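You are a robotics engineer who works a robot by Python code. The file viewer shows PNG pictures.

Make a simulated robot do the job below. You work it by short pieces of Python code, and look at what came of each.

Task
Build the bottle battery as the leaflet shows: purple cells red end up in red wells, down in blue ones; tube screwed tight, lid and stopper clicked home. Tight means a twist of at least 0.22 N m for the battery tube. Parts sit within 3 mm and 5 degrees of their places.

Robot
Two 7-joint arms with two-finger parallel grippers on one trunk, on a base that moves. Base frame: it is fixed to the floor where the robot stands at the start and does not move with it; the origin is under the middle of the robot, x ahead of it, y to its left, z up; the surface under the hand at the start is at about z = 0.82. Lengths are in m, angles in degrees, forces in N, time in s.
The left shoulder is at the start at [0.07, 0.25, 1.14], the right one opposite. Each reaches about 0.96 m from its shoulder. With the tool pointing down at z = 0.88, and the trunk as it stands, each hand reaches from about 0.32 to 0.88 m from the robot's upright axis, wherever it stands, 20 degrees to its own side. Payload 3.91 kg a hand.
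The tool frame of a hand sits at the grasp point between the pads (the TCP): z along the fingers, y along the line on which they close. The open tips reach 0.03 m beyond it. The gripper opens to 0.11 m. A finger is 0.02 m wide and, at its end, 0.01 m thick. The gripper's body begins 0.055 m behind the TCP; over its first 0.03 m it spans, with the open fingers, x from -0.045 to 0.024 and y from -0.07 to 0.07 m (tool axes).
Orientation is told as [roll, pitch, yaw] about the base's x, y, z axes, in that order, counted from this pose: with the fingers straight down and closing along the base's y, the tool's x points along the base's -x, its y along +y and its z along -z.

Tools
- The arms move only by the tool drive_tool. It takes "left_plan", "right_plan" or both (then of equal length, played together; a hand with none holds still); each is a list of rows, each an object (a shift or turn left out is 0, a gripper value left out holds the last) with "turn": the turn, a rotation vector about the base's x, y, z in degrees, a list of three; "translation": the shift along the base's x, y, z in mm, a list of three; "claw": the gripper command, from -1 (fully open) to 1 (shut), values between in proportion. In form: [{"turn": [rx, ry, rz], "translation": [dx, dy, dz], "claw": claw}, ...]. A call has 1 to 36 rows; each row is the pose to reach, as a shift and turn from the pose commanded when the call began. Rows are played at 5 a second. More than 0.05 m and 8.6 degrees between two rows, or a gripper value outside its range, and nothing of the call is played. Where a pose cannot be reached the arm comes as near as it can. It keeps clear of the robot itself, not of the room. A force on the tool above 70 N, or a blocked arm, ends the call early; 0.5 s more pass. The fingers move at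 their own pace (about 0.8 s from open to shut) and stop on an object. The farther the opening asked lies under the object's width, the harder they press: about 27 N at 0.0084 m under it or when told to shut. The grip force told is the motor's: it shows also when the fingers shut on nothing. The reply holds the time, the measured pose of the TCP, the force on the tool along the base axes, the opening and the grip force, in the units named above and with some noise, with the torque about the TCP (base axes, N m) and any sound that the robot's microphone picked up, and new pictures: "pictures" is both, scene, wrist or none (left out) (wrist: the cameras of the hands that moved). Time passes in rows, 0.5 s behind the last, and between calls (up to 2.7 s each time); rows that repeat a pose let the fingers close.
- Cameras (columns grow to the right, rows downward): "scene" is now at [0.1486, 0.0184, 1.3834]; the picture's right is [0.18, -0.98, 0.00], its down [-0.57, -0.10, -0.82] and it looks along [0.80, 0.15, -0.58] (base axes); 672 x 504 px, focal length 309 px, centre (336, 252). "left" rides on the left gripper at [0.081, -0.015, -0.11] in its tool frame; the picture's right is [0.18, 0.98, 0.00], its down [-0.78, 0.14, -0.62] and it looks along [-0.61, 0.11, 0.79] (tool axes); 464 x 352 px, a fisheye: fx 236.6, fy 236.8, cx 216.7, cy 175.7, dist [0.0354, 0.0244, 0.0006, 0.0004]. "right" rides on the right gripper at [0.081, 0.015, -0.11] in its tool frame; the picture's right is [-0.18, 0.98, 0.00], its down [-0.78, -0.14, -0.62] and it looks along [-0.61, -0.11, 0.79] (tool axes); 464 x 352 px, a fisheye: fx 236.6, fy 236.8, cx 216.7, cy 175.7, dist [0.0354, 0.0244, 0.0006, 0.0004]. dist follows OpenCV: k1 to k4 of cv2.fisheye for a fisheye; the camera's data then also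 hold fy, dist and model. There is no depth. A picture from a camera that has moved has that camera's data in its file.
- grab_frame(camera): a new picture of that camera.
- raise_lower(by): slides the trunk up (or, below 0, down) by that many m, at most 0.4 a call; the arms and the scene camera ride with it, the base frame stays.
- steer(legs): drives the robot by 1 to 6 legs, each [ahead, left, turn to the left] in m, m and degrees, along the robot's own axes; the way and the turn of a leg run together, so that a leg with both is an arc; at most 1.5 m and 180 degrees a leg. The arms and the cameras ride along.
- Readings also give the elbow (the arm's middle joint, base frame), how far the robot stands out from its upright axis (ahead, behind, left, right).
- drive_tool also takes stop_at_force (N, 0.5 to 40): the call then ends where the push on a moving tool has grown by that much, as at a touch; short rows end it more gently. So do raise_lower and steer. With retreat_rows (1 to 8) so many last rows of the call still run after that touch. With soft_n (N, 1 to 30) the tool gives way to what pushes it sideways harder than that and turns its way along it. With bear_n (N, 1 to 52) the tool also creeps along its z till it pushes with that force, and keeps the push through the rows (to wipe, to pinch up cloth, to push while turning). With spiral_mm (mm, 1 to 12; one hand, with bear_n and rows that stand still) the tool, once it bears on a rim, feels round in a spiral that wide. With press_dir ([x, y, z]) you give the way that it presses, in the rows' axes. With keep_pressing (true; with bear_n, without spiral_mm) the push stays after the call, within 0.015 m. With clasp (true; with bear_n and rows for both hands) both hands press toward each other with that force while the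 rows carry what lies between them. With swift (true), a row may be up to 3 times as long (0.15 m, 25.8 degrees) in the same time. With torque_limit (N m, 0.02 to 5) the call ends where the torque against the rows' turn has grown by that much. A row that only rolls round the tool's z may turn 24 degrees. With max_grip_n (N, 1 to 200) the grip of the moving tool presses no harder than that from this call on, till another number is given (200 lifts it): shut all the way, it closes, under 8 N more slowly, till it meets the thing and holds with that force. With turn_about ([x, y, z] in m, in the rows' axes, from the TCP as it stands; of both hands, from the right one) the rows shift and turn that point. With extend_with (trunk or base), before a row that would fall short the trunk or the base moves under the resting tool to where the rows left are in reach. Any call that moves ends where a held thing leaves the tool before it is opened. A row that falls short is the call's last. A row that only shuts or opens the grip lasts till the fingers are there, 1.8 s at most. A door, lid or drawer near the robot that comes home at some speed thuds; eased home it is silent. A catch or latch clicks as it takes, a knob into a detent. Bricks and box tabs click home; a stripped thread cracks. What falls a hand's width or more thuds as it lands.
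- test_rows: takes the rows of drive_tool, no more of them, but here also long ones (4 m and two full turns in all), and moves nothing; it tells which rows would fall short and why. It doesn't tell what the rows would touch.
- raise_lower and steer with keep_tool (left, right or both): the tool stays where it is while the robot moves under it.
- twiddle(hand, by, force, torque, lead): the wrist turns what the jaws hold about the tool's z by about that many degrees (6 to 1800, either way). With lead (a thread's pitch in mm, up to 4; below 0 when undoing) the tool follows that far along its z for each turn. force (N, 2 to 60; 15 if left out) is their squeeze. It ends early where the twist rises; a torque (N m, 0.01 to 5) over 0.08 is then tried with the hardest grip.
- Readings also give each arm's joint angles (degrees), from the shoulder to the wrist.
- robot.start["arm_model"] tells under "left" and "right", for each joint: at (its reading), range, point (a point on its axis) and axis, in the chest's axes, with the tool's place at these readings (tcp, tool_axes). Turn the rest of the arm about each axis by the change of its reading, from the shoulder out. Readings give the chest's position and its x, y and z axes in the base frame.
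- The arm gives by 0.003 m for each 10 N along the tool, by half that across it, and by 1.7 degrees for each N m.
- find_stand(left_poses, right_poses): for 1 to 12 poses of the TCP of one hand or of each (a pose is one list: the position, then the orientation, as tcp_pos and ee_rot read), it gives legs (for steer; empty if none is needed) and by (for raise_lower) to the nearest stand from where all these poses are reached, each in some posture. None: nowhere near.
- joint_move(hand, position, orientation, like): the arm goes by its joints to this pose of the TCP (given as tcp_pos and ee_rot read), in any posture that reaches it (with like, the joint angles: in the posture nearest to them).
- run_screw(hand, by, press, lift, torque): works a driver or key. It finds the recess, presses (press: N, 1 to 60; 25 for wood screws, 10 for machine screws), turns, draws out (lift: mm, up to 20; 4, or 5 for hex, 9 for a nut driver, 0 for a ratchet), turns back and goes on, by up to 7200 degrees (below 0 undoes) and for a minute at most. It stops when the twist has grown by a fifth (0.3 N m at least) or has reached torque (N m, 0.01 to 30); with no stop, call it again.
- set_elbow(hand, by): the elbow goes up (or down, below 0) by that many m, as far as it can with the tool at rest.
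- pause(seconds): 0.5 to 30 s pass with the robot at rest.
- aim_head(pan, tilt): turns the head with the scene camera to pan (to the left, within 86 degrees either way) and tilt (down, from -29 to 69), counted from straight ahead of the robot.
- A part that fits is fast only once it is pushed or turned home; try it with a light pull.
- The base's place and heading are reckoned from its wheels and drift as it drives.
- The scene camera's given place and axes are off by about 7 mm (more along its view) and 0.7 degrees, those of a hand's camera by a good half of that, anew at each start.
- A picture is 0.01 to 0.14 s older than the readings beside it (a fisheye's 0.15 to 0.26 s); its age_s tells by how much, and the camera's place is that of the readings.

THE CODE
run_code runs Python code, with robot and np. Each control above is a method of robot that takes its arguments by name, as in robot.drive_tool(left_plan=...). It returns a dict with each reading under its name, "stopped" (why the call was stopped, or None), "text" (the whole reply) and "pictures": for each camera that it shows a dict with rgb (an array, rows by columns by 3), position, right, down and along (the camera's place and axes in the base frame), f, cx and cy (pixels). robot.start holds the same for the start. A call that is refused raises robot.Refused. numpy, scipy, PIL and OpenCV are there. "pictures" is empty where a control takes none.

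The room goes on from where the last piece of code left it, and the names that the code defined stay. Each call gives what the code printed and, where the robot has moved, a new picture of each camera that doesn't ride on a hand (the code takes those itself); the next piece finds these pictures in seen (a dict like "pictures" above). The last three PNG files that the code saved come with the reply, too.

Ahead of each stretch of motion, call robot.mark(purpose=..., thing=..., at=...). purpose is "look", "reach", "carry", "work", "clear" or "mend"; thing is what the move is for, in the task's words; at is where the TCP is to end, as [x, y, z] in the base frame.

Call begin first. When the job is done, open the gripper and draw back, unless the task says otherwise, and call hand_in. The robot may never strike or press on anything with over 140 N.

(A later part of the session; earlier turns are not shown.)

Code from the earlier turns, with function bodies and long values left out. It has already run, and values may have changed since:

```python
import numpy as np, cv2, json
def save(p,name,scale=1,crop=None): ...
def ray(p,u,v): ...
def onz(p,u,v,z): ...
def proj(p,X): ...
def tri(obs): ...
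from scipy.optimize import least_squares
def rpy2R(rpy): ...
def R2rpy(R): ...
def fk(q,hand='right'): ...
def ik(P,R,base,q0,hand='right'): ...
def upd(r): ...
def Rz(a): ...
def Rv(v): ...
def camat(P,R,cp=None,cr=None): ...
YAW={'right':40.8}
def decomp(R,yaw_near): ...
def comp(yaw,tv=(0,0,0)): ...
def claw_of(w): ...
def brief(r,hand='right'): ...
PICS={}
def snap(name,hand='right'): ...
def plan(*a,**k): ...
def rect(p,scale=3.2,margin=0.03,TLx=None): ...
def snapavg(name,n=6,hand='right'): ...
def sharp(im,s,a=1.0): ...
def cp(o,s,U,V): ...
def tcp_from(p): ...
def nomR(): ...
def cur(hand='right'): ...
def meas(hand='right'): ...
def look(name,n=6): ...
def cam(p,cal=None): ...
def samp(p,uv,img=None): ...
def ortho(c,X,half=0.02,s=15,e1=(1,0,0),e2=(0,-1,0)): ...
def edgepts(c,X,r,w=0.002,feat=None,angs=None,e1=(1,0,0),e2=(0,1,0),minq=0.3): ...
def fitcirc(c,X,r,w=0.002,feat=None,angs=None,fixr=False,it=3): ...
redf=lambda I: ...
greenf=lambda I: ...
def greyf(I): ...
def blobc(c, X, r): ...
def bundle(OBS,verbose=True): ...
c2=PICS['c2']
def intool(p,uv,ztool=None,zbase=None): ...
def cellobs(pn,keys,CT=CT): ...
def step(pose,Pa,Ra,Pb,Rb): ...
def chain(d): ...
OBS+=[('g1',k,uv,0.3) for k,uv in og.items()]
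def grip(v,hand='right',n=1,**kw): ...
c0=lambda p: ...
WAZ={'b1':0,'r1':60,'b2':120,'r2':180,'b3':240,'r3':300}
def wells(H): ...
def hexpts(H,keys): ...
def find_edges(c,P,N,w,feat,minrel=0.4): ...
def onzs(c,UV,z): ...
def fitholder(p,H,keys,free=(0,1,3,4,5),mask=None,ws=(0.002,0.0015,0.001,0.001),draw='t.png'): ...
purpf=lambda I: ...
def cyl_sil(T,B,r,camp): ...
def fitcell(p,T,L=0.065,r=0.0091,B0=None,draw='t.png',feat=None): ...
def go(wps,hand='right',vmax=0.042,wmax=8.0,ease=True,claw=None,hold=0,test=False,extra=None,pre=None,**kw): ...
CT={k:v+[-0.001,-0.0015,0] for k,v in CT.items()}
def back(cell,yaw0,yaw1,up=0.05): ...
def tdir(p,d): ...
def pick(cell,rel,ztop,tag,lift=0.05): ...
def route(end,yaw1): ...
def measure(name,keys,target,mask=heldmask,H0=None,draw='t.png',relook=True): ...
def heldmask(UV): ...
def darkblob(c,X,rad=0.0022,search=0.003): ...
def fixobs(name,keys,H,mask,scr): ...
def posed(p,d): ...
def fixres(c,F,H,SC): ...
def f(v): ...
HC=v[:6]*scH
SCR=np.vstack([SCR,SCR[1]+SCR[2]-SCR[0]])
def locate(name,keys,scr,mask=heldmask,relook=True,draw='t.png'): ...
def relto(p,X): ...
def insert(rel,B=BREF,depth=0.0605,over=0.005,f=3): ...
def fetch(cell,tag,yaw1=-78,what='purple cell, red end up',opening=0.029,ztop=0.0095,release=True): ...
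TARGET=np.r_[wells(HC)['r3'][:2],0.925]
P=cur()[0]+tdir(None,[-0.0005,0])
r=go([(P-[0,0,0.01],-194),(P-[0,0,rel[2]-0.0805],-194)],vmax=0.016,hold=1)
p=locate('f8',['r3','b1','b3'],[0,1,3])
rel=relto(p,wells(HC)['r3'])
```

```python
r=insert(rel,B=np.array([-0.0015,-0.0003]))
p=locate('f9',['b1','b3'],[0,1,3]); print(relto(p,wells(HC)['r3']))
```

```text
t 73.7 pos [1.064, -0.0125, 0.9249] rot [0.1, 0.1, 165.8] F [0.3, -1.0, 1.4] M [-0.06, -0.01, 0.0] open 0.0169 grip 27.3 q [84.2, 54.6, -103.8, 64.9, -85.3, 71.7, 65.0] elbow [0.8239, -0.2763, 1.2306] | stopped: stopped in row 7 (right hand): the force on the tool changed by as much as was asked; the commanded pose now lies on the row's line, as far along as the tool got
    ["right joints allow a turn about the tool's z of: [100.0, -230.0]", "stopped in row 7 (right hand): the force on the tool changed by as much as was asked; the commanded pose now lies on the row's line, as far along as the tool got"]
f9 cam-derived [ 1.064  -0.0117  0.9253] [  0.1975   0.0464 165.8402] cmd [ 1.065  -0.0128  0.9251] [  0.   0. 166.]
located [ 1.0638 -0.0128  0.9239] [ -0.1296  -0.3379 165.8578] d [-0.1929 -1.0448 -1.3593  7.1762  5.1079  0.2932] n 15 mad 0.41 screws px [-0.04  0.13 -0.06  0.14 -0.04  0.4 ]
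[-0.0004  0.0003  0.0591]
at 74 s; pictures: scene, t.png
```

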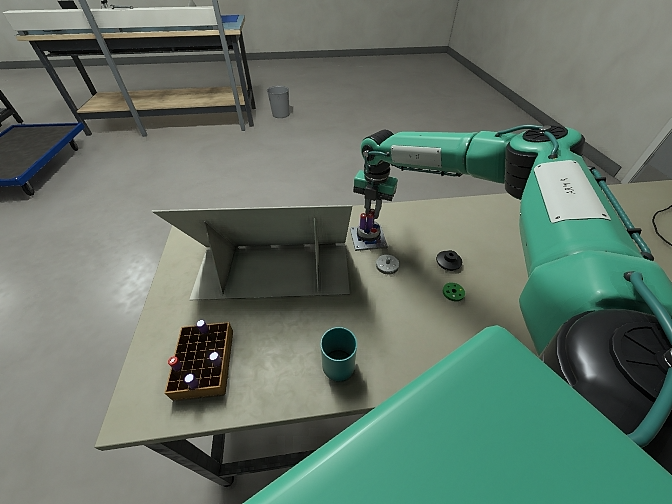

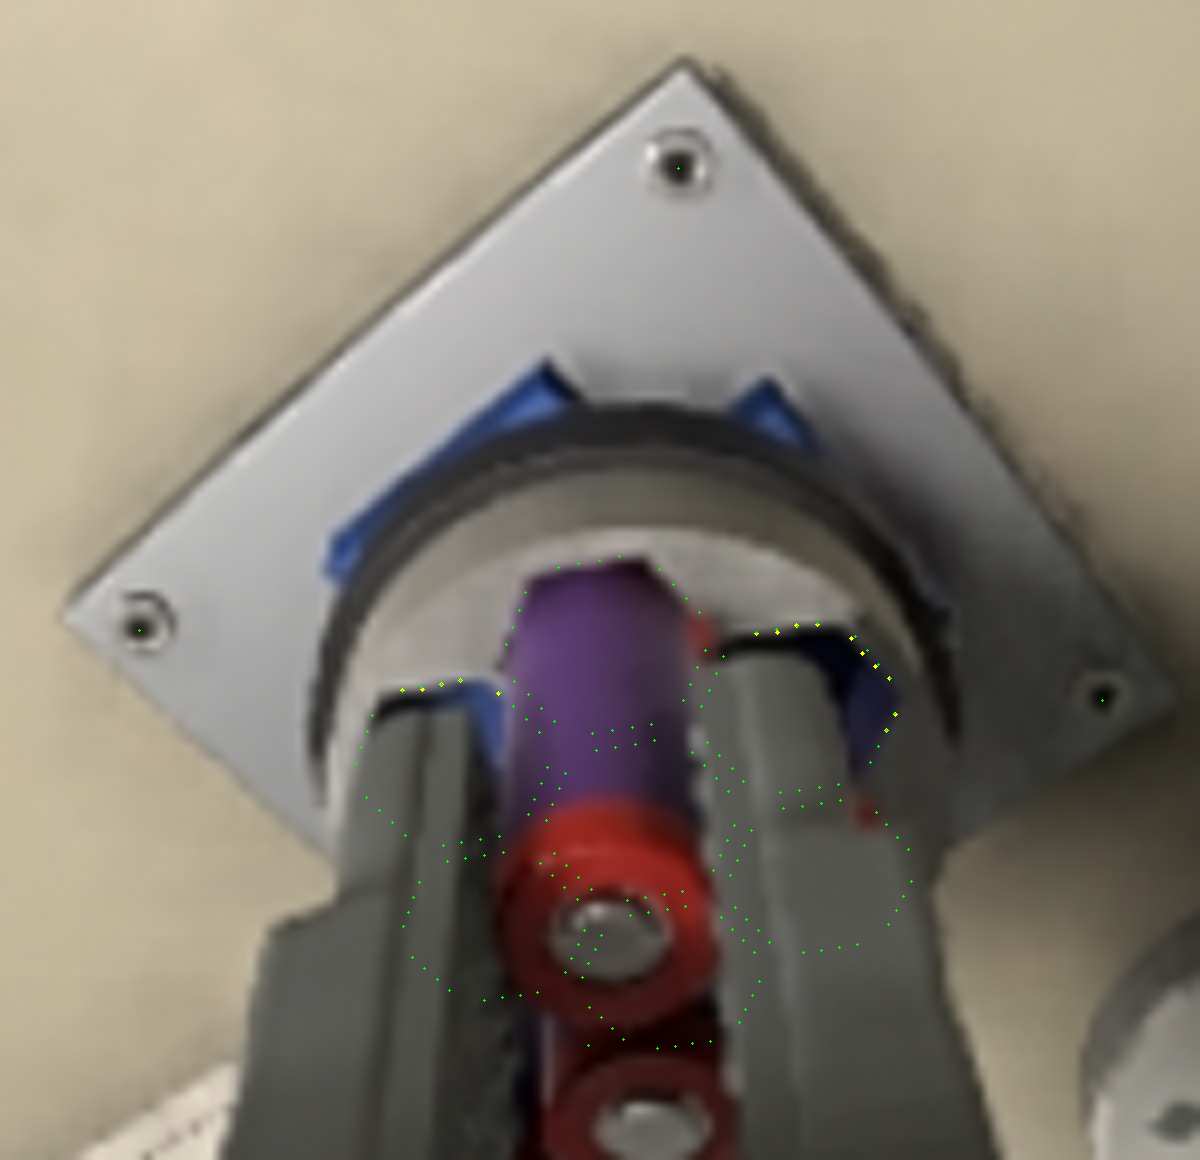

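```python
rel=fetch('R3','5')
```

```text
t 74.3 pos [1.064, -0.012, 0.9245] rot [0.1, 0.1, 165.9] F [0.2, 0.4, -0.3] M [-0.04, -0.01, -0.02] open 0.0288 grip 0.2 q [84.2, 54.5, -103.8, 64.8, -85.3, 71.7, 65.0] elbow [0.8188, -0.2745, 1.23] | stopped: None
    ["right joints allow a turn about the tool's z of: [100.0, -230.0]"]
t 80.1 pos [0.5579, 0.3584, 0.9417] rot [-0.2, 0.0, -77.9] F [-0.5, 0.3, 0.0] M [-0.01, 0.02, 0.0] open 0.0288 grip 0.0 q [84.6, 5.9, -102.3, 88.5, -95.2, 76.9, 22.7] elbow [0.7448, 0.0467, 1.2205] | stopped: None
    ["right joints allow a turn about the tool's z of: [150.0, -190.0]"]
c5 cam-derived [0.5578 0.3585 0.9429] [ -0.1348  -0.0481 -78.067 ] cmd [0.5588 0.3566 0.942 ] [  0.   0. -78.]
c5 R3 [0.5581 0.3571 0.889 ] [-0.66  0.47  0.  ] 4.38
rel [-0.0011  0.0002  0.0532]
at 80 s; pictures: scene, r.png
```

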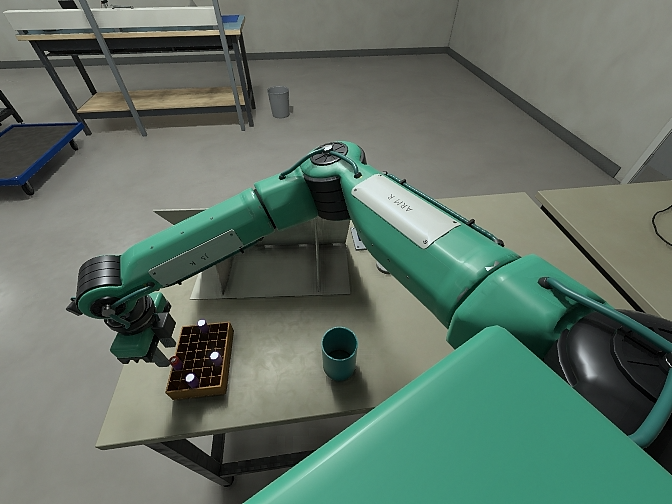

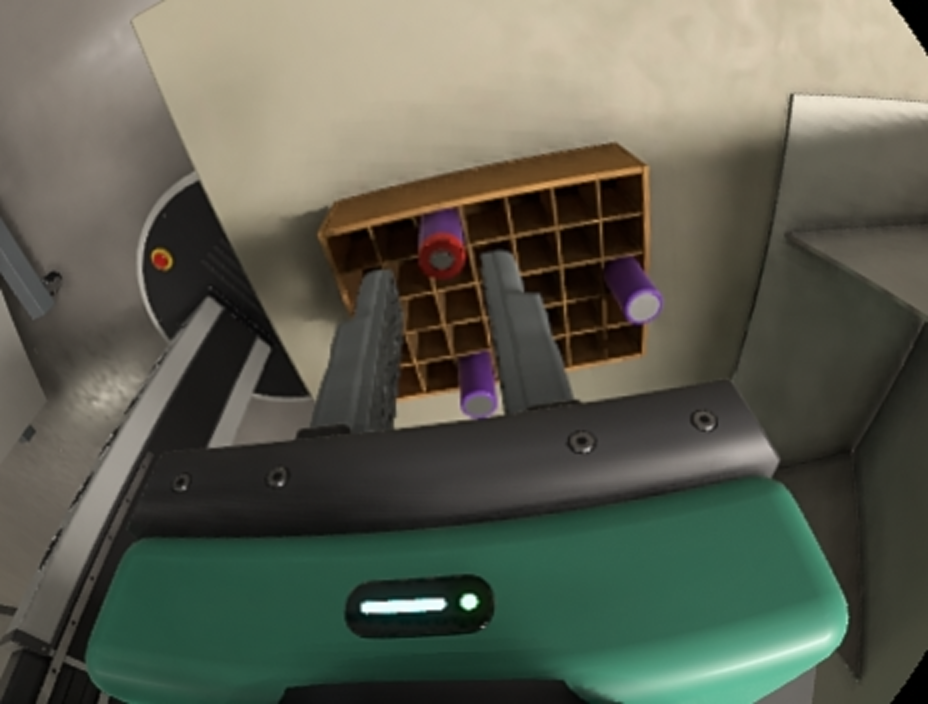

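```python
TARGET=np.r_[wells(HC)['r2'][:2],0.925]
r,T=pick('R3',rel,0.0095,'5'); CT.pop('R3')
assert r['stopped'] is None and r['right_opening']>0.014
r=go(route(np.r_[TARGET[:2]-0.0003,1.002],-134),hold=1)
p=locate('f10',['b1'],[0,1,2]); rel=relto(p,wells(HC)['r2']); print(rel)
```

```text
t 81.3 pos [0.5588, 0.3554, 0.8976] rot [-0.2, 0.0, -77.9] F [-0.5, 0.8, -0.5] M [0.01, -0.01, 0.01] open 0.0288 grip 0.0 q [81.8, 5.3, -105.4, 86.5, -97.5, 73.4, 22.3] elbow [0.7398, 0.0465, 1.1976] | stopped: None
    ["right joints allow a turn about the tool's z of: [150.0, -190.0]"]
g5 cam-derived [0.5586 0.3549 0.8978] [ -0.215   -0.1258 -78.0571] cmd [0.5588 0.3552 0.8983] [  0.   0. -78.]
in tool [ 0.0026 -0.0001  0.0095] 0.0042521382722107
t 81.8 pos [0.5583, 0.3557, 0.8977] rot [-0.2, -0.1, -77.9] F [-0.4, 0.4, 0.1] M [0.03, -0.05, 0.0] open 0.0169 grip 27.0 q [81.8, 5.2, -105.4, 86.5, -97.5, 73.4, 22.3] elbow [0.7409, 0.0473, 1.1965] | stopped: None
    ["right joints allow a turn about the tool's z of: [150.0, -190.0]"]
gs5 cam-derived [0.5582 0.3552 0.8979] [ -0.2042  -0.2027 -78.0664] cmd [0.5588 0.3552 0.8983] [  0.   0. -78.]
t 84.2 pos [0.5578, 0.3559, 0.9481] rot [-0.2, -0.1, -77.8] F [-0.1, 0.2, -0.6] M [0.01, -0.01, -0.01] open 0.0169 grip 27.0 q [85.6, 6.1, -102.5, 89.3, -94.3, 76.9, 23.0] elbow [0.7459, 0.0452, 1.2244] | stopped: None
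    ["right joints allow a turn about the tool's z of: [150.0, -190.0]"]
h5 cam-derived [0.5577 0.3547 0.9483] [ -0.237   -0.125  -77.9936] cmd [0.5588 0.3552 0.9483] [  0.   0. -78.]
top before/after lift [ 0.002  -0.0002  0.0095] [0.0022 0.     0.0095]
t 89.2 pos [1.0308, -0.0236, 1.0039] rot [-0.2, 0.1, -134.1] F [-0.5, -0.4, -0.8] M [0.0, 0.0, 0.01] open 0.0169 grip 26.7 q [90.6, 61.6, -101.0, 77.8, -87.3, 79.6, 10.8] elbow [0.8129, -0.32, 1.2613] | stopped: None
    ["right joints allow a turn about the tool's z of: [160.0, -180.0]"]
f10 cam-derived [ 1.0306 -0.0243  1.0044] [  -0.2722   -0.0215 -133.9092] cmd [ 1.0285 -0.023   1.002 ] [   0.    0. -134.]
located [ 1.0318 -0.0245  1.0033] [  -0.4434   -0.1182 -133.955 ] d [ 1.1571 -0.2293 -1.1331  0.858   3.3243 -0.803 ] n 24 mad 0.4 screws px [-0.05 -0.02 -0.21  0.09 -0.2   0.14]
[-0.0005 -0.0024  0.1384]
at 89 s; pictures: scene, r2.png, t.png
```

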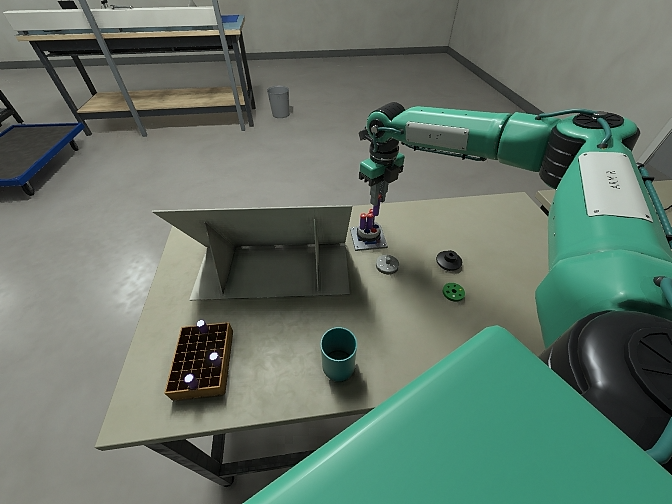

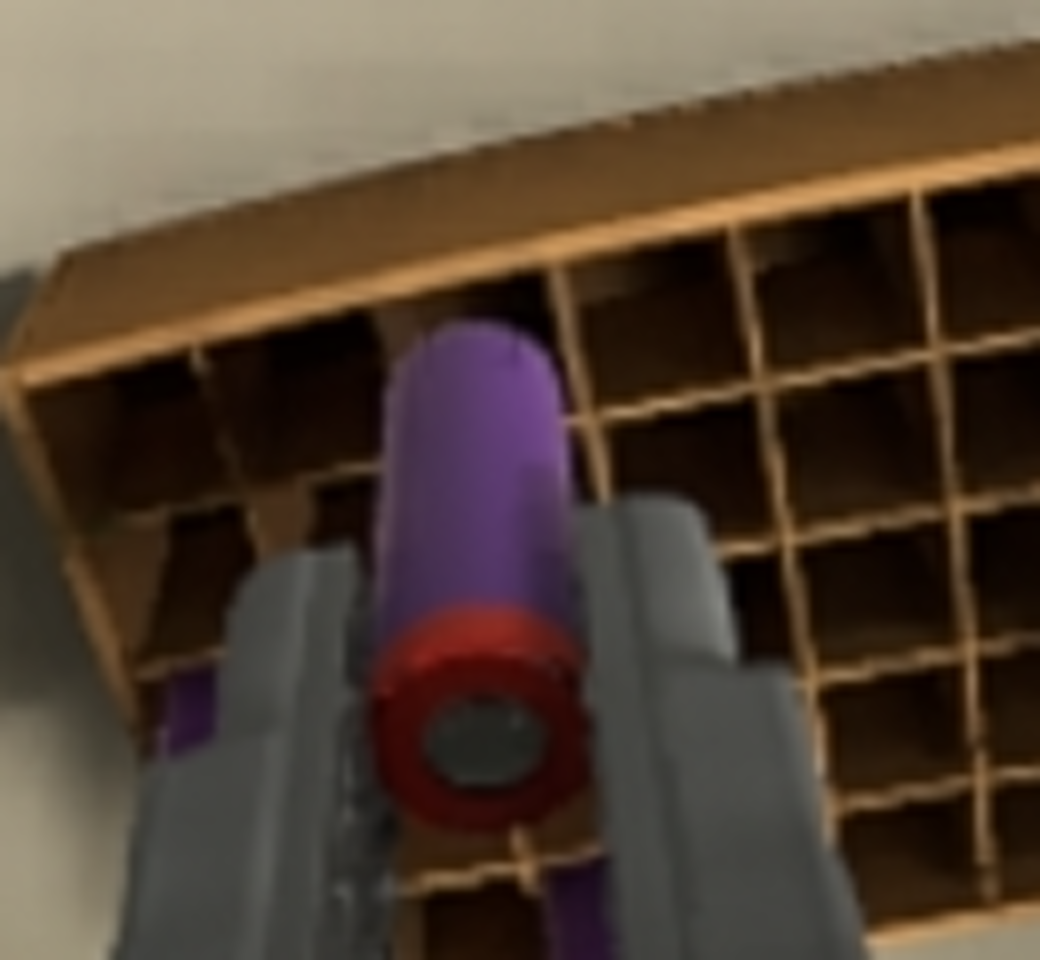

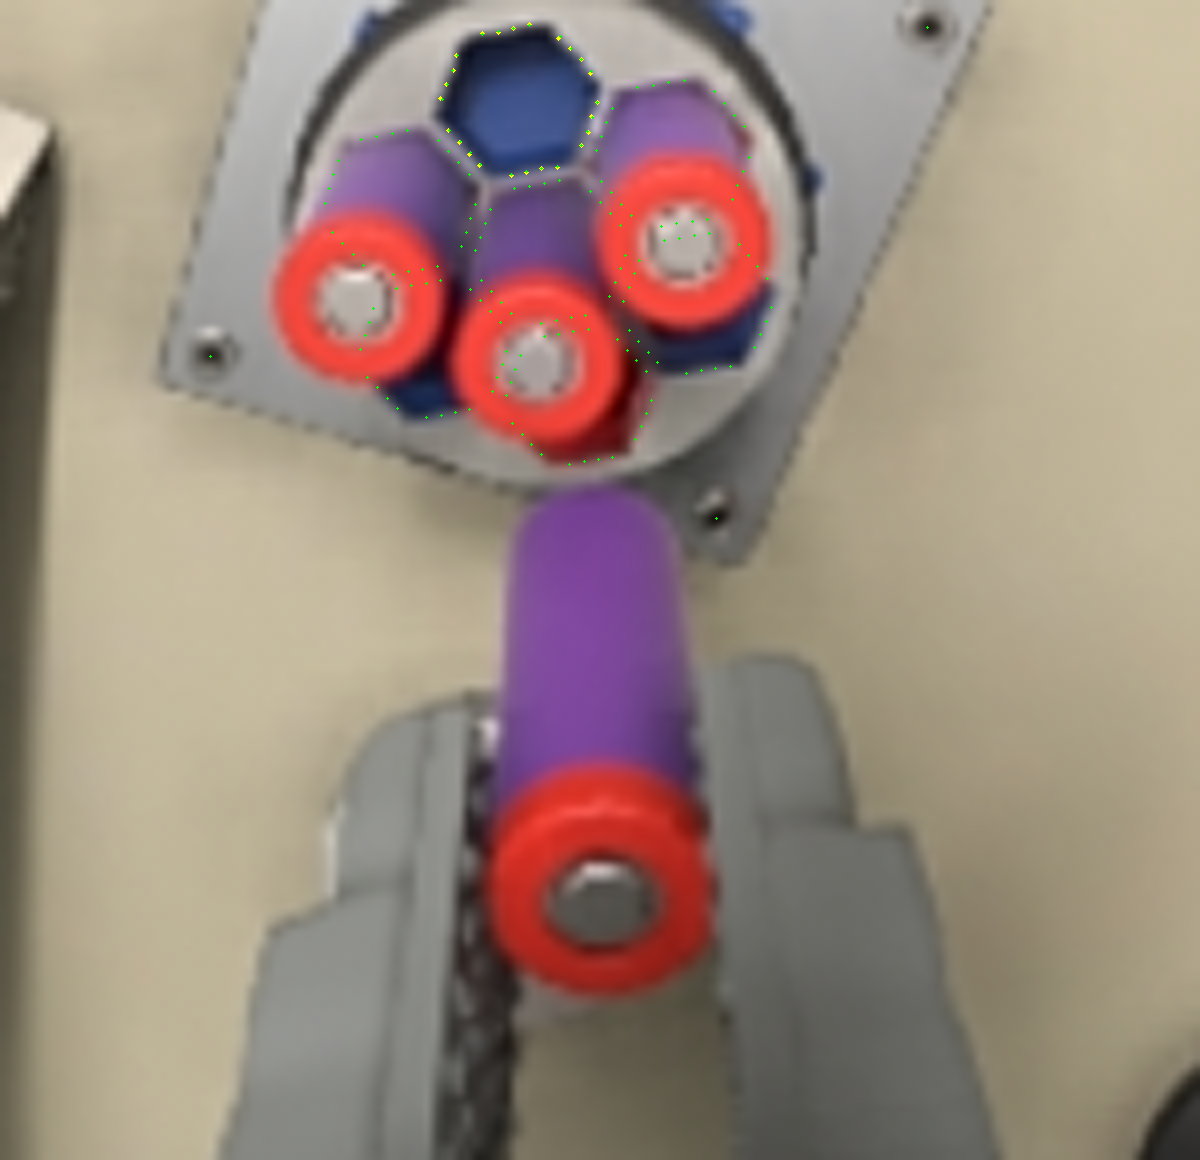

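```python
for k in ('c','r1','r3'):
    w=wells(HC)[k]; X,r_=blobc(cam(p),np.r_[w[:2],0.9155],0.0042); print(k,(X-w)*1000,r_)
B=np.array([0.0019,0.0001])
P=np.r_[wells(HC)['r2'][:2],0]-tdir(None,B)
r=go([(np.r_[P[:2],0.994],-134),(np.r_[P[:2],0.9455],-134)],vmax=0.016,hold=1)
p=locate('f11',['b1'],[0,1,2]); rel=relto(p,wells(HC)['r2']); print(rel)
```

```text
c [ 0.204   0.5784 50.6323] 0.0045070265058371525
r1 [ 0.6149  0.1968 50.6323] 0.0045353350710451105
r3 [-0.138   0.7736 50.6323] 0.0045977839919333335
t 90.8 pos [1.0265, -0.0232, 0.9437] rot [-0.2, 0.1, -134.0] F [-0.7, 0.2, -0.3] M [-0.01, 0.01, -0.01] open 0.0169 grip 27.5 q [86.6, 60.2, -103.9, 76.4, -87.5, 73.0, 10.8] elbow [0.8122, -0.3104, 1.2419] | stopped: None
    ["right joints allow a turn about the tool's z of: [160.0, -180.0]"]
f11 cam-derived [ 1.0277 -0.0235  0.9449] [  -0.1988   -0.0194 -133.9943] cmd [ 1.0274 -0.024   0.9455] [   0.    0. -134.]
located [ 1.0273 -0.0229  0.9449] [  -0.5778   -0.3042 -133.9737] d [-0.4456  0.5729  0.0323  1.0183  8.2122  0.3413] n 24 mad 0.35 screws px [-0.33  0.07 -0.    0.06 -0.09  0.04]
[0.0016 0.0017 0.08  ]
at 91 s; pictures: scene, t.png
```

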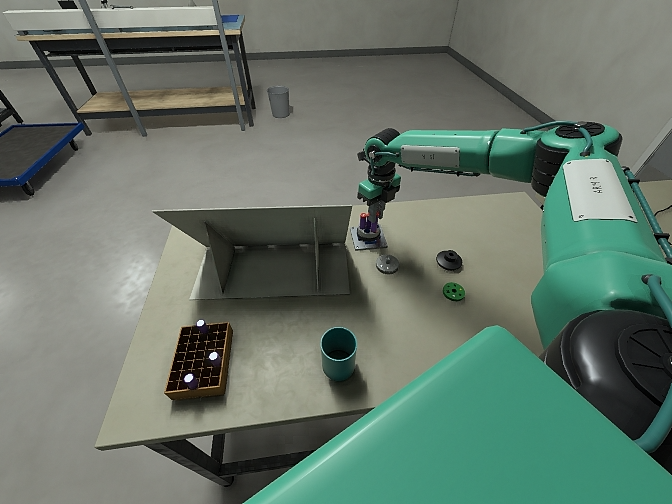

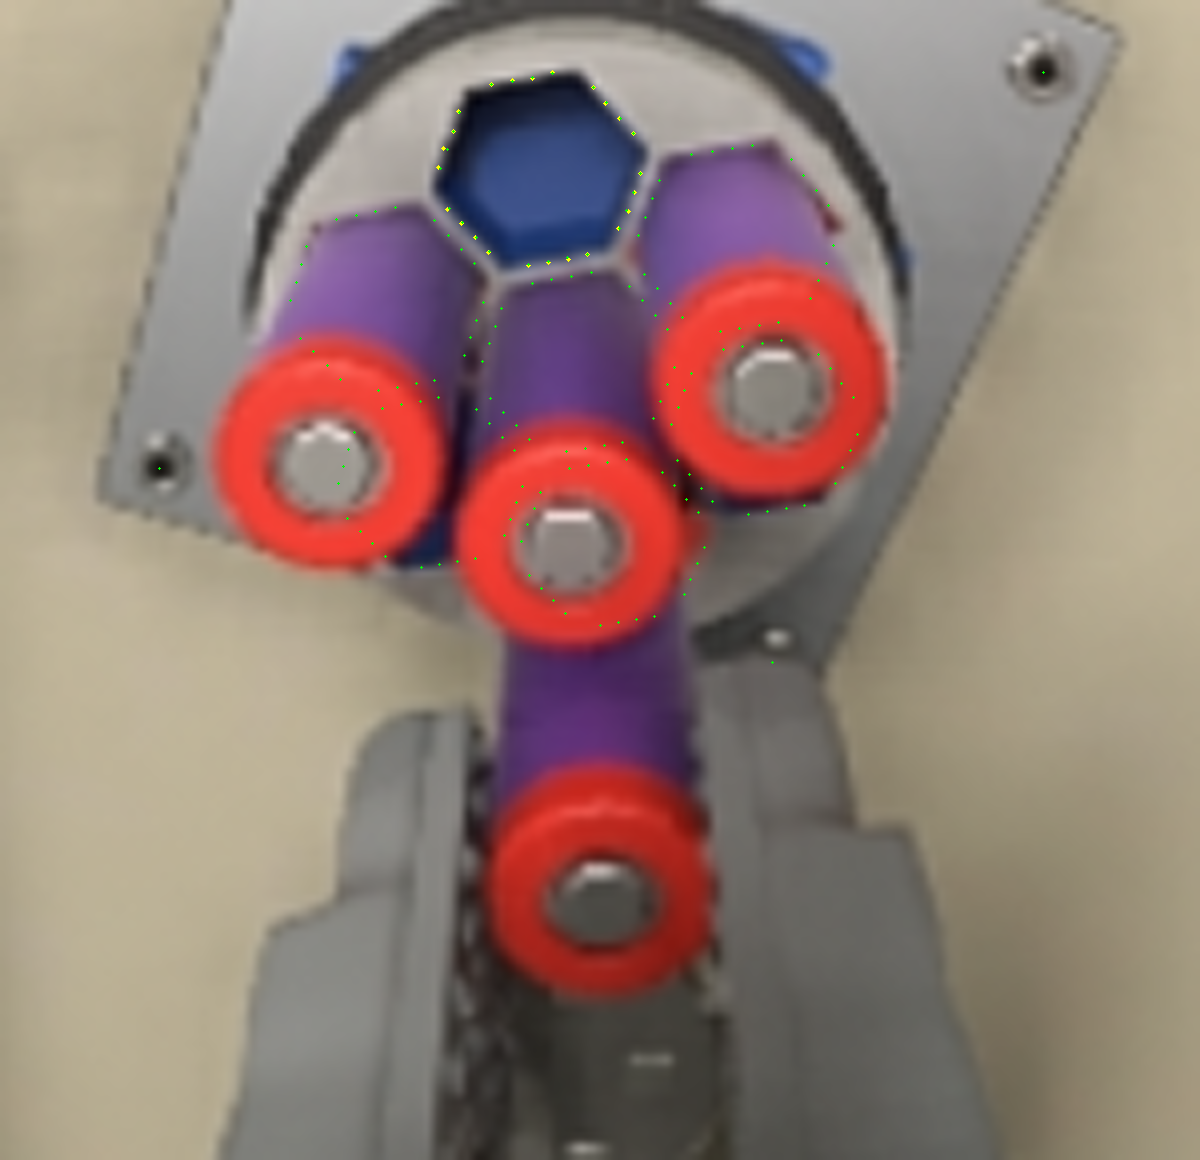

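```python
def locate(name,keys,scr,mask=heldmask,relook=True,draw='t.png',upd_h=True):
    """refine the hand's pose of a picture against the holder's wells and the plate's screws; the holder may shift a little in its nest"""
    p=look(name) if relook else PICS[name]; p0=dict(zip(('P','R'),tcp_from(p))); d=np.zeros(9)
    d[:3]=((p['cmd'][0]-p0['P'])*1e3)/2; dm=d.copy(); Hs=lambda d: HC+[d[6]*1e-3,d[7]*1e-3,0,d[8],0,0]
    for w in (0.003,0.002,0.001,0.001):
        c=cam(posed(p0,d[:6])|{'rgb':p['rgb']}); F=dict(keys=keys,ok=np.zeros(1,bool),scr={})
        if keys:
            P,N=hexpts(Hs(d),keys); UV,ok=find_edges(c,P,N,w,greenf); F.update(UV=UV,ok=ok&~mask(UV))
        for i in scr: F['scr'][i]=proj(c,darkblob(c,SCR[i],search=w+0.001))[0]
        s=least_squares(lambda d:np.r_[fixres(cam(posed(p0,d[:6])),F,Hs(d),SCR),(d[:3]-dm[:3])/1.3,d[3:6]/2.0,d[6:8]/0.4,d[8]/0.4],d,loss='soft_l1'); d=s.x
    p.update(posed(p0,d[:6])); c=cam(p); res=fixres(c,F,Hs(d),SCR); p['H']=Hs(d)
    print('located',p['P'],R2rpy(p['R']),'d',np.round(d,2),'n',F['ok'].sum(),'mad',np.median(np.abs(res)).round(2),'screws px',np.round(res[len(res)-2*len(scr):]*0.15,2))
    if draw:
        k=8;o=np.array([145,45]); t=cv2.resize(p['rgb'][45:190,145:295],None,fx=k,fy=k,interpolation=cv2.INTER_CUBIC)
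        if keys:
            for u in F['UV'][F['ok']]: cv2.circle(t,tuple(int(x) for x in (u-o+.5)*k),2,(255,255,0),-1)
        for u in proj(c,np.vstack([hexpts(p['H'],['c']+list(WAZ))[0],SCR])): cv2.circle(t,tuple(int(x) for x in (u-o+.5)*k),1,(0,255,0),-1)
        save(t,draw)
    return p
p=locate('f11',['b1'],[0,1,2],relook=False,draw=None); rel=relto(p,wells(p['H'])['r2']); print(rel)
for k in ('c','r1','r3'):
    w=wells(p['H'])[k]; X,r_=blobc(cam(p),np.r_[w[:2],0.9155],0.0042); print(k,(X-w)*1000,r_)
r=insert(rel,B=np.array([0.0018,0.0004]))
p=locate('f12',['b1'],[0,1]); print(relto(p,wells(p['H'])['r2']))
```

```text
located [ 1.0263 -0.0228  0.945 ] [  -0.2436   -0.0296 -133.9306] d [-1.42  0.74  0.13  0.42  0.69  1.11 -0.5   0.11  0.1 ] n 24 mad 0.3 screws px [-0.07  0.01  0.03 -0.01 -0.01  0.05]
[0.0015 0.0016 0.0801]
c [ 0.3382  0.7276 50.6323] 0.004399905698957281
r1 [ 0.934   0.2675 50.6323] 0.004391072791186773
r3 [-0.0619  0.8322 50.6323] 0.0044511636606539605
t 92.8 pos [1.0281, -0.023, 0.9261] rot [-0.2, 0.1, -134.0] F [1.1, -0.5, 0.3] M [0.0, -0.05, 0.0] open 0.0169 grip 26.8 q [84.6, 59.5, -103.8, 75.1, -87.7, 71.2, 10.3] elbow [0.8131, -0.3079, 1.2371] | stopped: stopped in row 7 (right hand): the force on the tool changed by as much as was asked; the commanded pose now lies on the row's line, as far along as the tool got
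    ["right joints allow a turn about the tool's z of: [160.0, -180.0]", "stopped in row 7 (right hand): the force on the tool changed by as much as was asked; the commanded pose now lies on the row's line, as far along as the tool got"]
f12 cam-derived [ 1.0271 -0.0231  0.9266] [  -0.1602    0.0797 -133.9991] cmd [ 1.0281 -0.025   0.9264] [   0.    0. -134.]
located [ 1.0275 -0.0237  0.9244] [  -0.1814    0.0756 -133.936 ] d [ 0.33 -0.59 -2.2   0.21  0.32  1.1  -0.42  0.14  0.09] n 24 mad 0.29 screws px [-0.05  0.05  0.02 -0.03]
[0.0014 0.0001 0.0596]
at 93 s; pictures: scene, t.png
```

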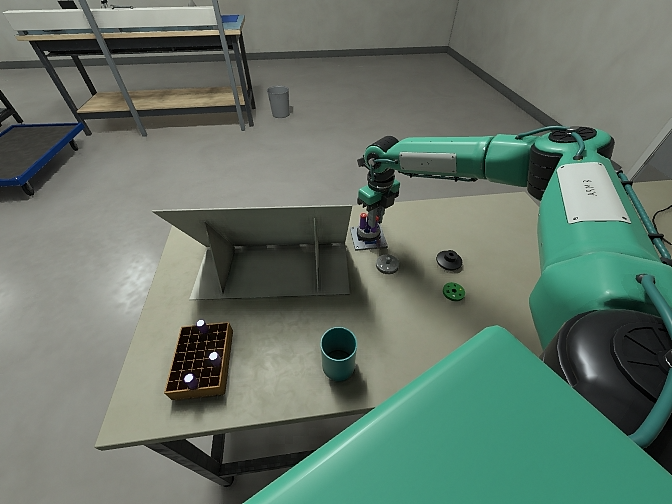

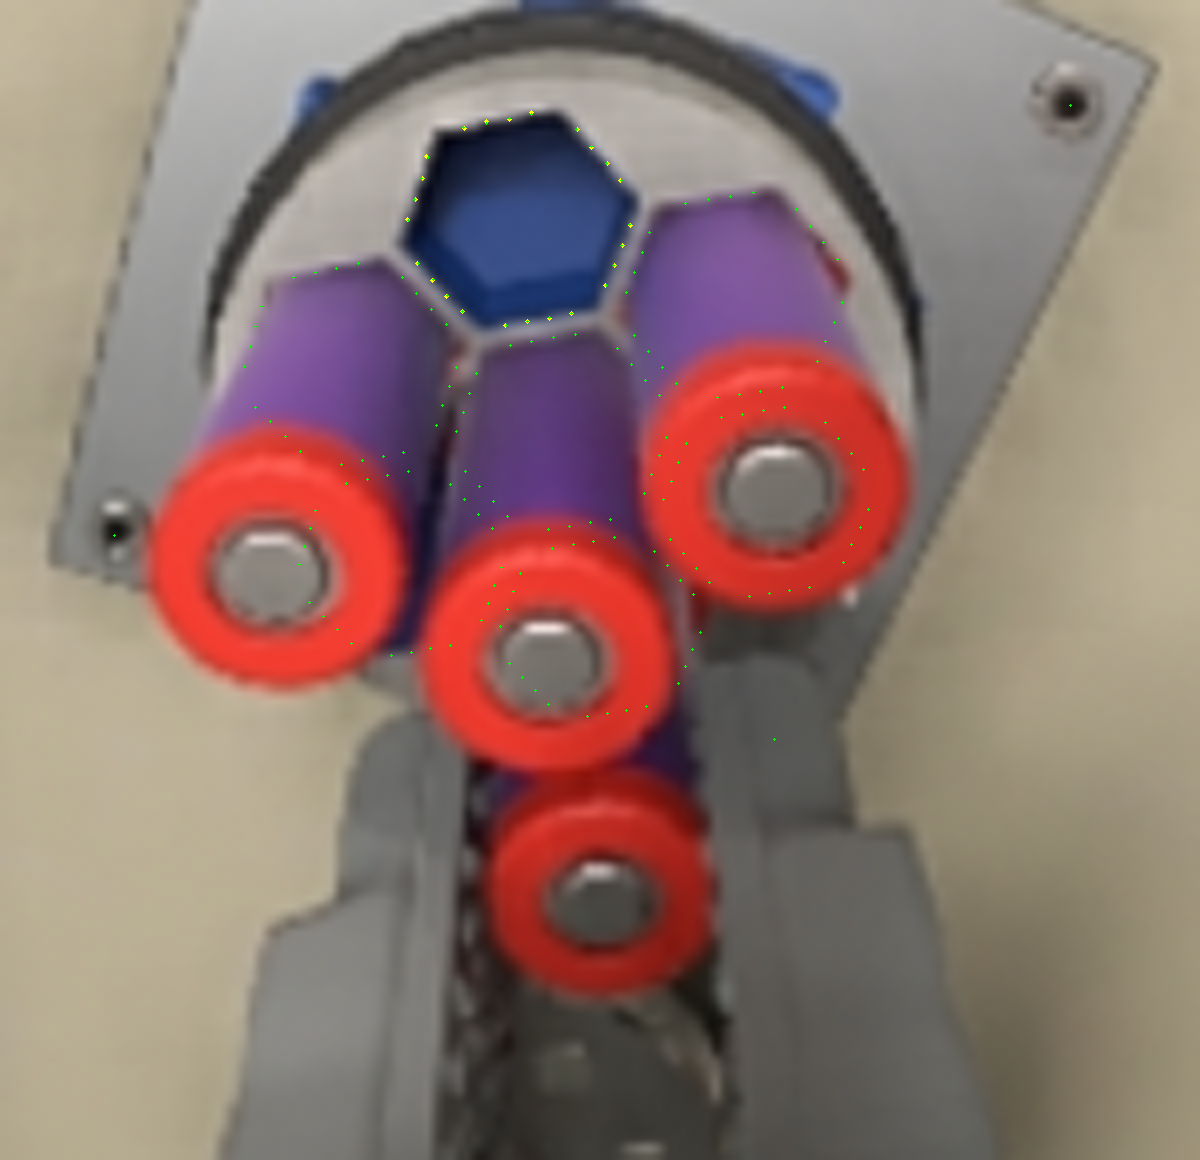

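```python
HC=p['H'].copy()
rel=fetch('W1','6',ztop=0.0225)
```

```text
t 93.5 pos [1.0281, -0.0228, 0.9257] rot [-0.2, 0.1, -134.0] F [-0.6, 0.0, 0.2] M [0.01, -0.01, 0.01] open 0.0288 grip 0.0 q [84.6, 59.5, -103.8, 75.1, -87.7, 71.2, 10.3] elbow [0.8159, -0.3071, 1.2319] | stopped: None
    ["right joints allow a turn about the tool's z of: [160.0, -180.0]"]
t 98.8 pos [0.6478, 0.3412, 0.9403] rot [-0.3, 0.0, -78.5] F [0.5, -0.9, -0.3] M [0.01, 0.01, 0.0] open 0.0288 grip 0.0 q [84.5, 13.8, -101.3, 86.0, -94.5, 76.9, 12.6] elbow [0.7761, 0.0027, 1.2161] | stopped: None
    ["right joints allow a turn about the tool's z of: [160.0, -180.0]"]
c6 cam-derived [0.6473 0.34   0.942 ] [ -0.37     0.0175 -78.3761] cmd [0.6468 0.339  0.942 ] [  0.   0. -78.]
c6 W1 [0.6466 0.3368 0.889 ] [-0.22 -2.16  0.  ] 7.26
rel [-0.0027 -0.001   0.0524]
at 99 s; pictures: scene, r.png
```

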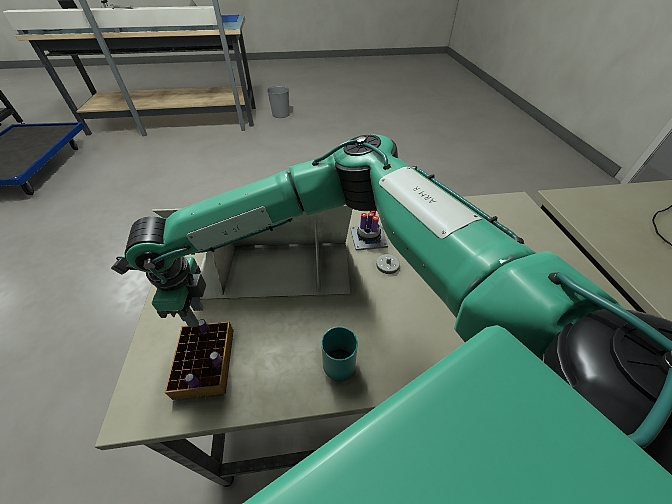

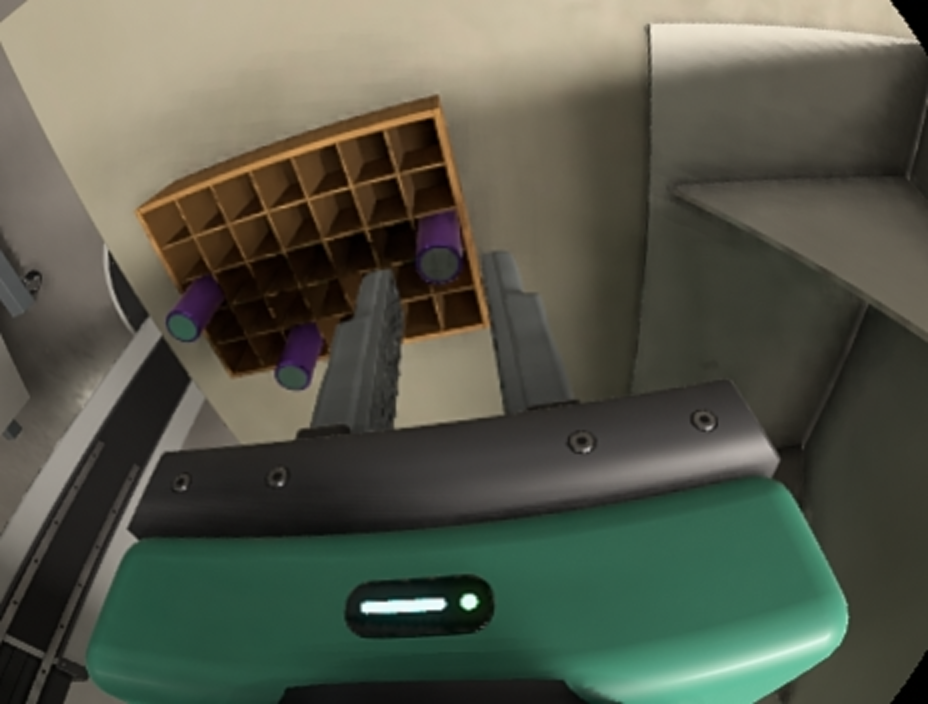

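```python
CREF={o[1]:onz(cam(c2),*o[2],0.889) for o in OBS if o[0]=='c2'}
def cratefit(p,keys,guess):
    c=cam(p); uv={}
    for k in keys:
        X,r_=blobc(c,CREF[k]+guess,0.0072); uv[k]=proj(c,X)[0]
    def f(v): return np.r_[np.ravel([(proj(cam(posed(p,v)),CREF[k])[0]-uv[k])/0.2 for k in keys]),v[:3]/2.5,v[3:]/2.0]
    s=least_squares(f,np.zeros(6)); q=posed(p,s.x); print('crate fit',np.round(s.x,2),np.round(s.fun[:2*len(keys)]*0.2,2)); return q,uv
q,uv=cratefit(PICS['c6'],['W1','W2','W3'],[-0.001,-0.003,0]); print(relto(q,CREF['W1']))
dz=relto(q,CREF['W1'])[2]-0.022
z=cur()[0][2]
r=go([([0.6464,0.3378,z-0.4*dz],-78),([0.6464,0.3378,z-dz],-78)],vmax=0.014)
p=look('g6'); q,uv=cratefit(p,['W1','W2','W3'],[-0.001,-0.002,0]); print(relto(q,CREF['W1']))
save(p,'r.png',2)
```

```text
crate fit [ 1.03  2.92  0.04 -0.17 -0.45 -0.28] [-0.07 -0.    0.16  0.19 -0.07 -0.19]
[-0.003  -0.0011  0.053 ]
t 100.0 pos [0.645, 0.3388, 0.9094] rot [-0.3, 0.0, -78.5] F [-0.5, -0.5, 0.8] M [0.03, 0.0, 0.0] open 0.0288 grip 0.0 q [82.3, 13.2, -103.4, 84.8, -96.2, 74.2, 12.6] elbow [0.7726, 0.0022, 1.2061] | stopped: None
    ["right joints allow a turn about the tool's z of: [160.0, -180.0]"]
g6 cam-derived [0.6457 0.3394 0.911 ] [ -0.3961  -0.0735 -78.4514] cmd [0.6464 0.3378 0.911 ] [  0.   0. -78.]
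crate fit [ 1.54  0.86  2.25 -2.68  1.34  4.46] [-0.16 -0.42 -0.01  0.64  0.24 -0.1 ]
[-0.0005  0.0004  0.0243]
at 100 s; pictures: scene, r.png
```

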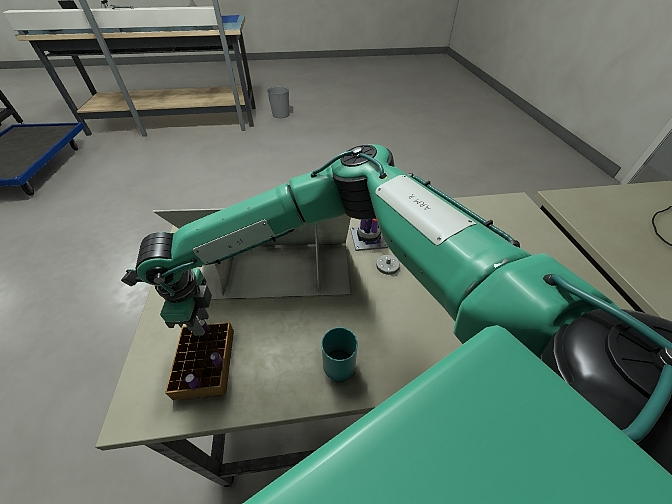

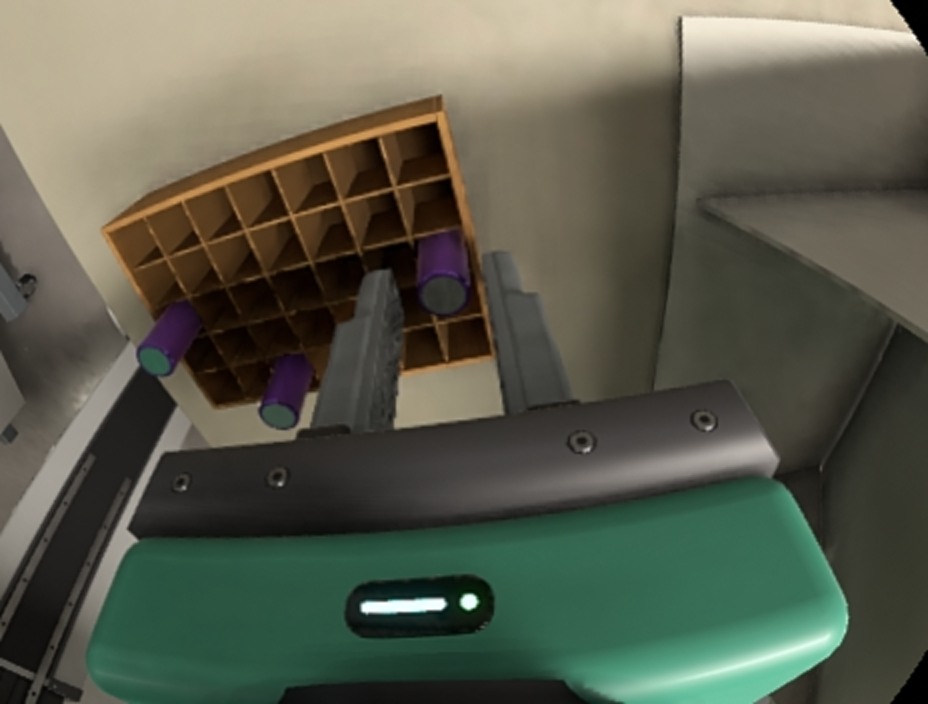

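```python
r=go([(cur()[0]+[0.0002,0,-0.0008],-78)],extra=[{'claw':1.0}])
p=look('gs6'); T0,r0=blobc(c0(p),[0,0,0.022],0.0072); print(T0,r0)
TARGET=np.r_[wells(HC)['b2'][:2],0.947]
robot.mark(purpose='carry',thing='purple cell, red end down',at=TARGET.tolist())
r=go([(cur()[0]+[0,0,0.05],-78)],vmax=0.02,stop_at_force=5)
p=look('h6'); T,r1=blobc(c0(p),[0,0,0.022],0.0072); print(T,r1)
save(PICS['gs6'],'r1.png',8,(160,65,290,185)); save(p,'r2.png',8,(160,65,290,185))
```

```text
t 100.7 pos [0.6465, 0.3383, 0.9085] rot [-0.3, -0.1, -78.5] F [0.4, -0.6, 0.8] M [0.0, 0.02, -0.02] open 0.0165 grip 27.3 q [82.3, 13.3, -103.4, 84.8, -96.2, 74.2, 12.5] elbow [0.7728, 0.0023, 1.2045] | stopped: None
    ["right joints allow a turn about the tool's z of: [160.0, -180.0]"]
gs6 cam-derived [0.6476 0.337  0.9113] [ -0.3237  -0.1579 -78.3954] cmd [0.6466 0.3378 0.9102] [  0.   0. -78.]
[-0.0005  0.0005  0.022 ] 0.007365195251134997
t 103.1 pos [0.6454, 0.3372, 0.9603] rot [-0.3, -0.1, -78.5] F [-0.4, -0.3, 0.5] M [-0.01, -0.01, 0.01] open 0.0167 grip 27.2 q [86.1, 14.4, -100.9, 87.9, -93.3, 77.8, 13.4] elbow [0.7771, -0.0042, 1.2308] | stopped: None
    ["right joints allow a turn about the tool's z of: [160.0, -180.0]"]
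h6 cam-derived [0.6456 0.3358 0.9612] [ -0.2573  -0.1731 -78.4843] cmd [0.6466 0.3378 0.9602] [  0.   0. -78.]
[-0.0017 -0.0003  0.022 ] 0.006656479371403408
at 103 s; pictures: scene, r1.png, r2.png
```

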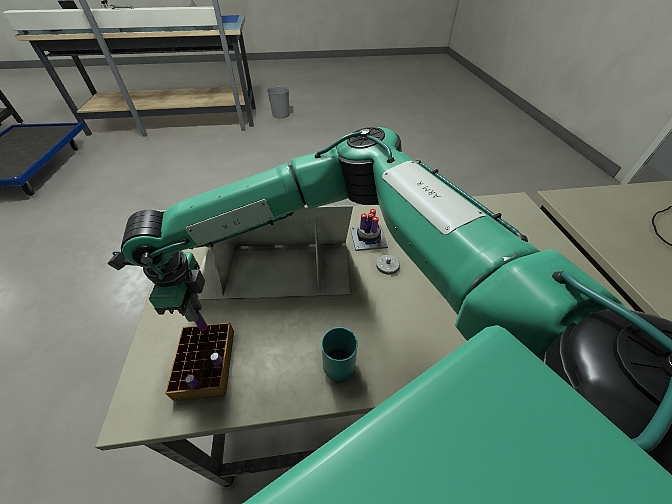

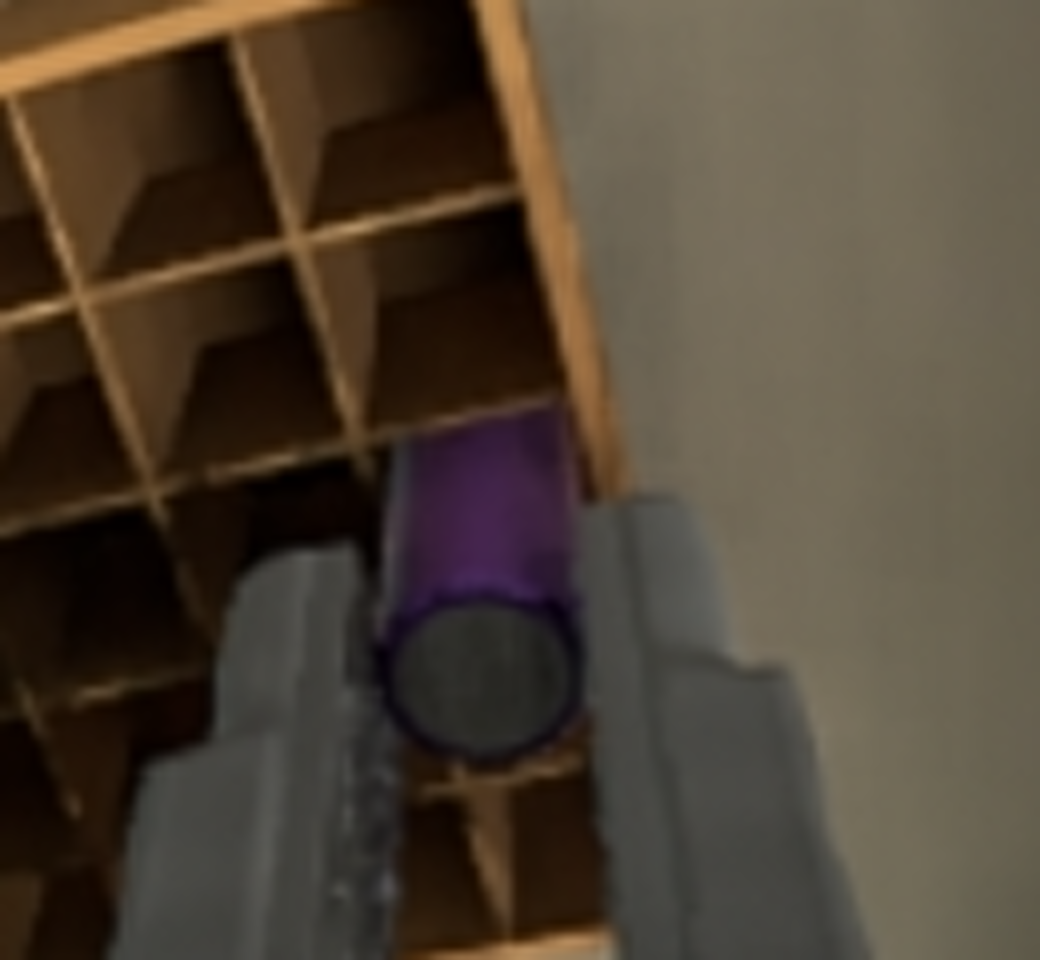

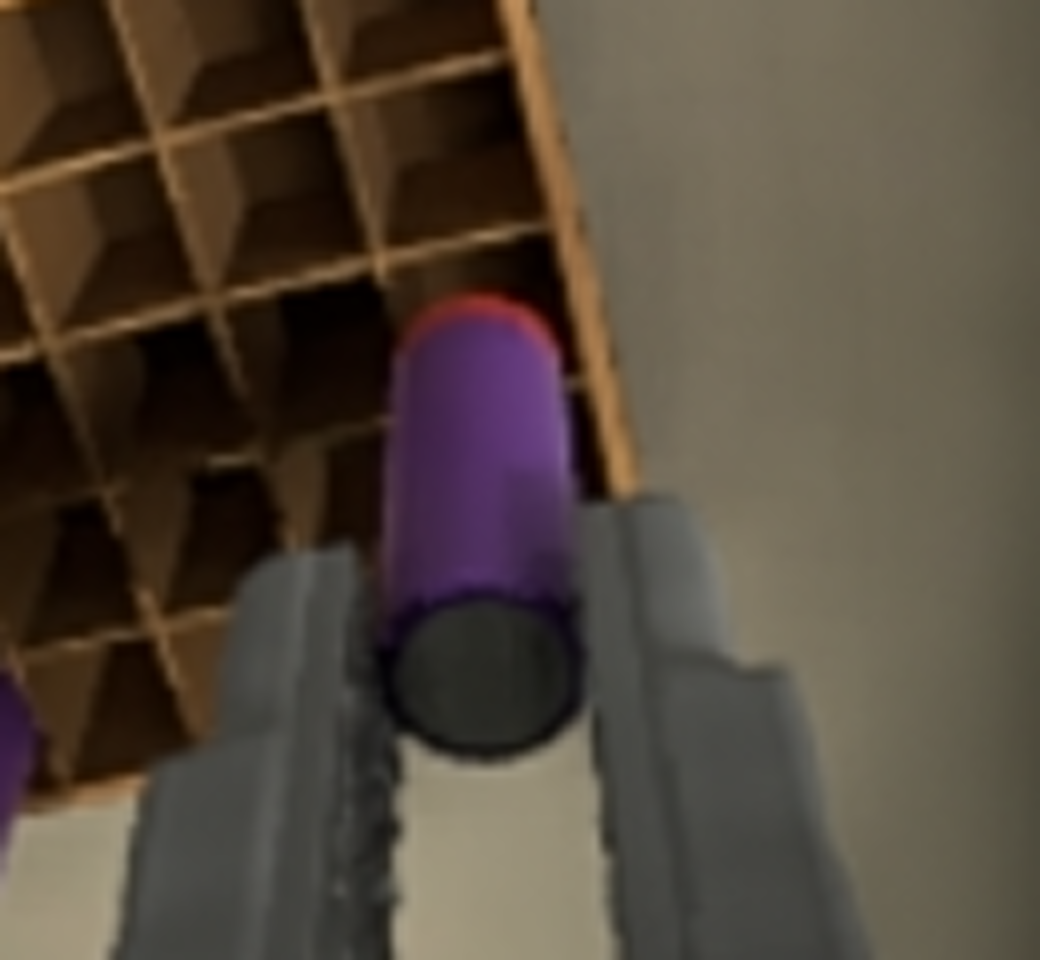

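```python
cc0=c0(p)
def bottom(U,V,z,reff=None):
    u,v=cp((160,65),8,U,V); E=onz(cc0,u,v,z); d=cc0['position'][:2]-E[:2]; d/=np.linalg.norm(d); return E,d
for nm,U,V,z in (('h3',480,340,0.0745),('h4',481,352,0.0745),('h5',474,321,0.0745),('h6',479,293,0.086)):
    E,d=bottom(U,V,z); print(nm,E,E[:2]-d*0.009)
CT.pop('W1')
r=go(route(np.r_[TARGET[:2],1.014],-74),hold=1)
p=locate('f13',['b1','b2'],[0,1,2]); rel=relto(p,wells(p['H'])['b2']); print(rel)
```

```text
h3 [0.0089 0.0015 0.0745] [0.     0.0002]
h4 [0.0076 0.0014 0.0745] [-0.0013  0.0001]
h5 [0.0111 0.0013 0.0745] [ 0.0022 -0.0001]
h6 [0.0099 0.0017 0.086 ] [0.001  0.0004]
t 108.2 pos [1.021, -0.0009, 1.0144] rot [-0.1, 0.1, -74.0] F [0.0, -0.4, -0.6] M [-0.04, -0.01, -0.02] open 0.0167 grip 26.7 q [90.2, 59.7, -98.9, 78.4, -88.1, 81.3, -46.6] elbow [0.8171, -0.3083, 1.2597] | stopped: None
    ["right joints allow a turn about the tool's z of: [220.0, -120.0]"]
f13 cam-derived [1.0222 0.     1.0147] [ -0.1372   0.0557 -74.0483] cmd [ 1.0226 -0.0028  1.014 ] [  0.   0. -74.]
located [ 1.0213 -0.0006  1.015 ] [ -0.1275   0.0425 -74.0717] d [-0.89 -0.59  0.3  -0.18 -0.23 -0.41  0.15 -0.23 -0.08] n 33 mad 0.23 screws px [-0.07  0.    0.07  0.19  0.01 -0.09]
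[-0.0029  0.0011  0.1501]
at 108 s; pictures: scene, t.png
```

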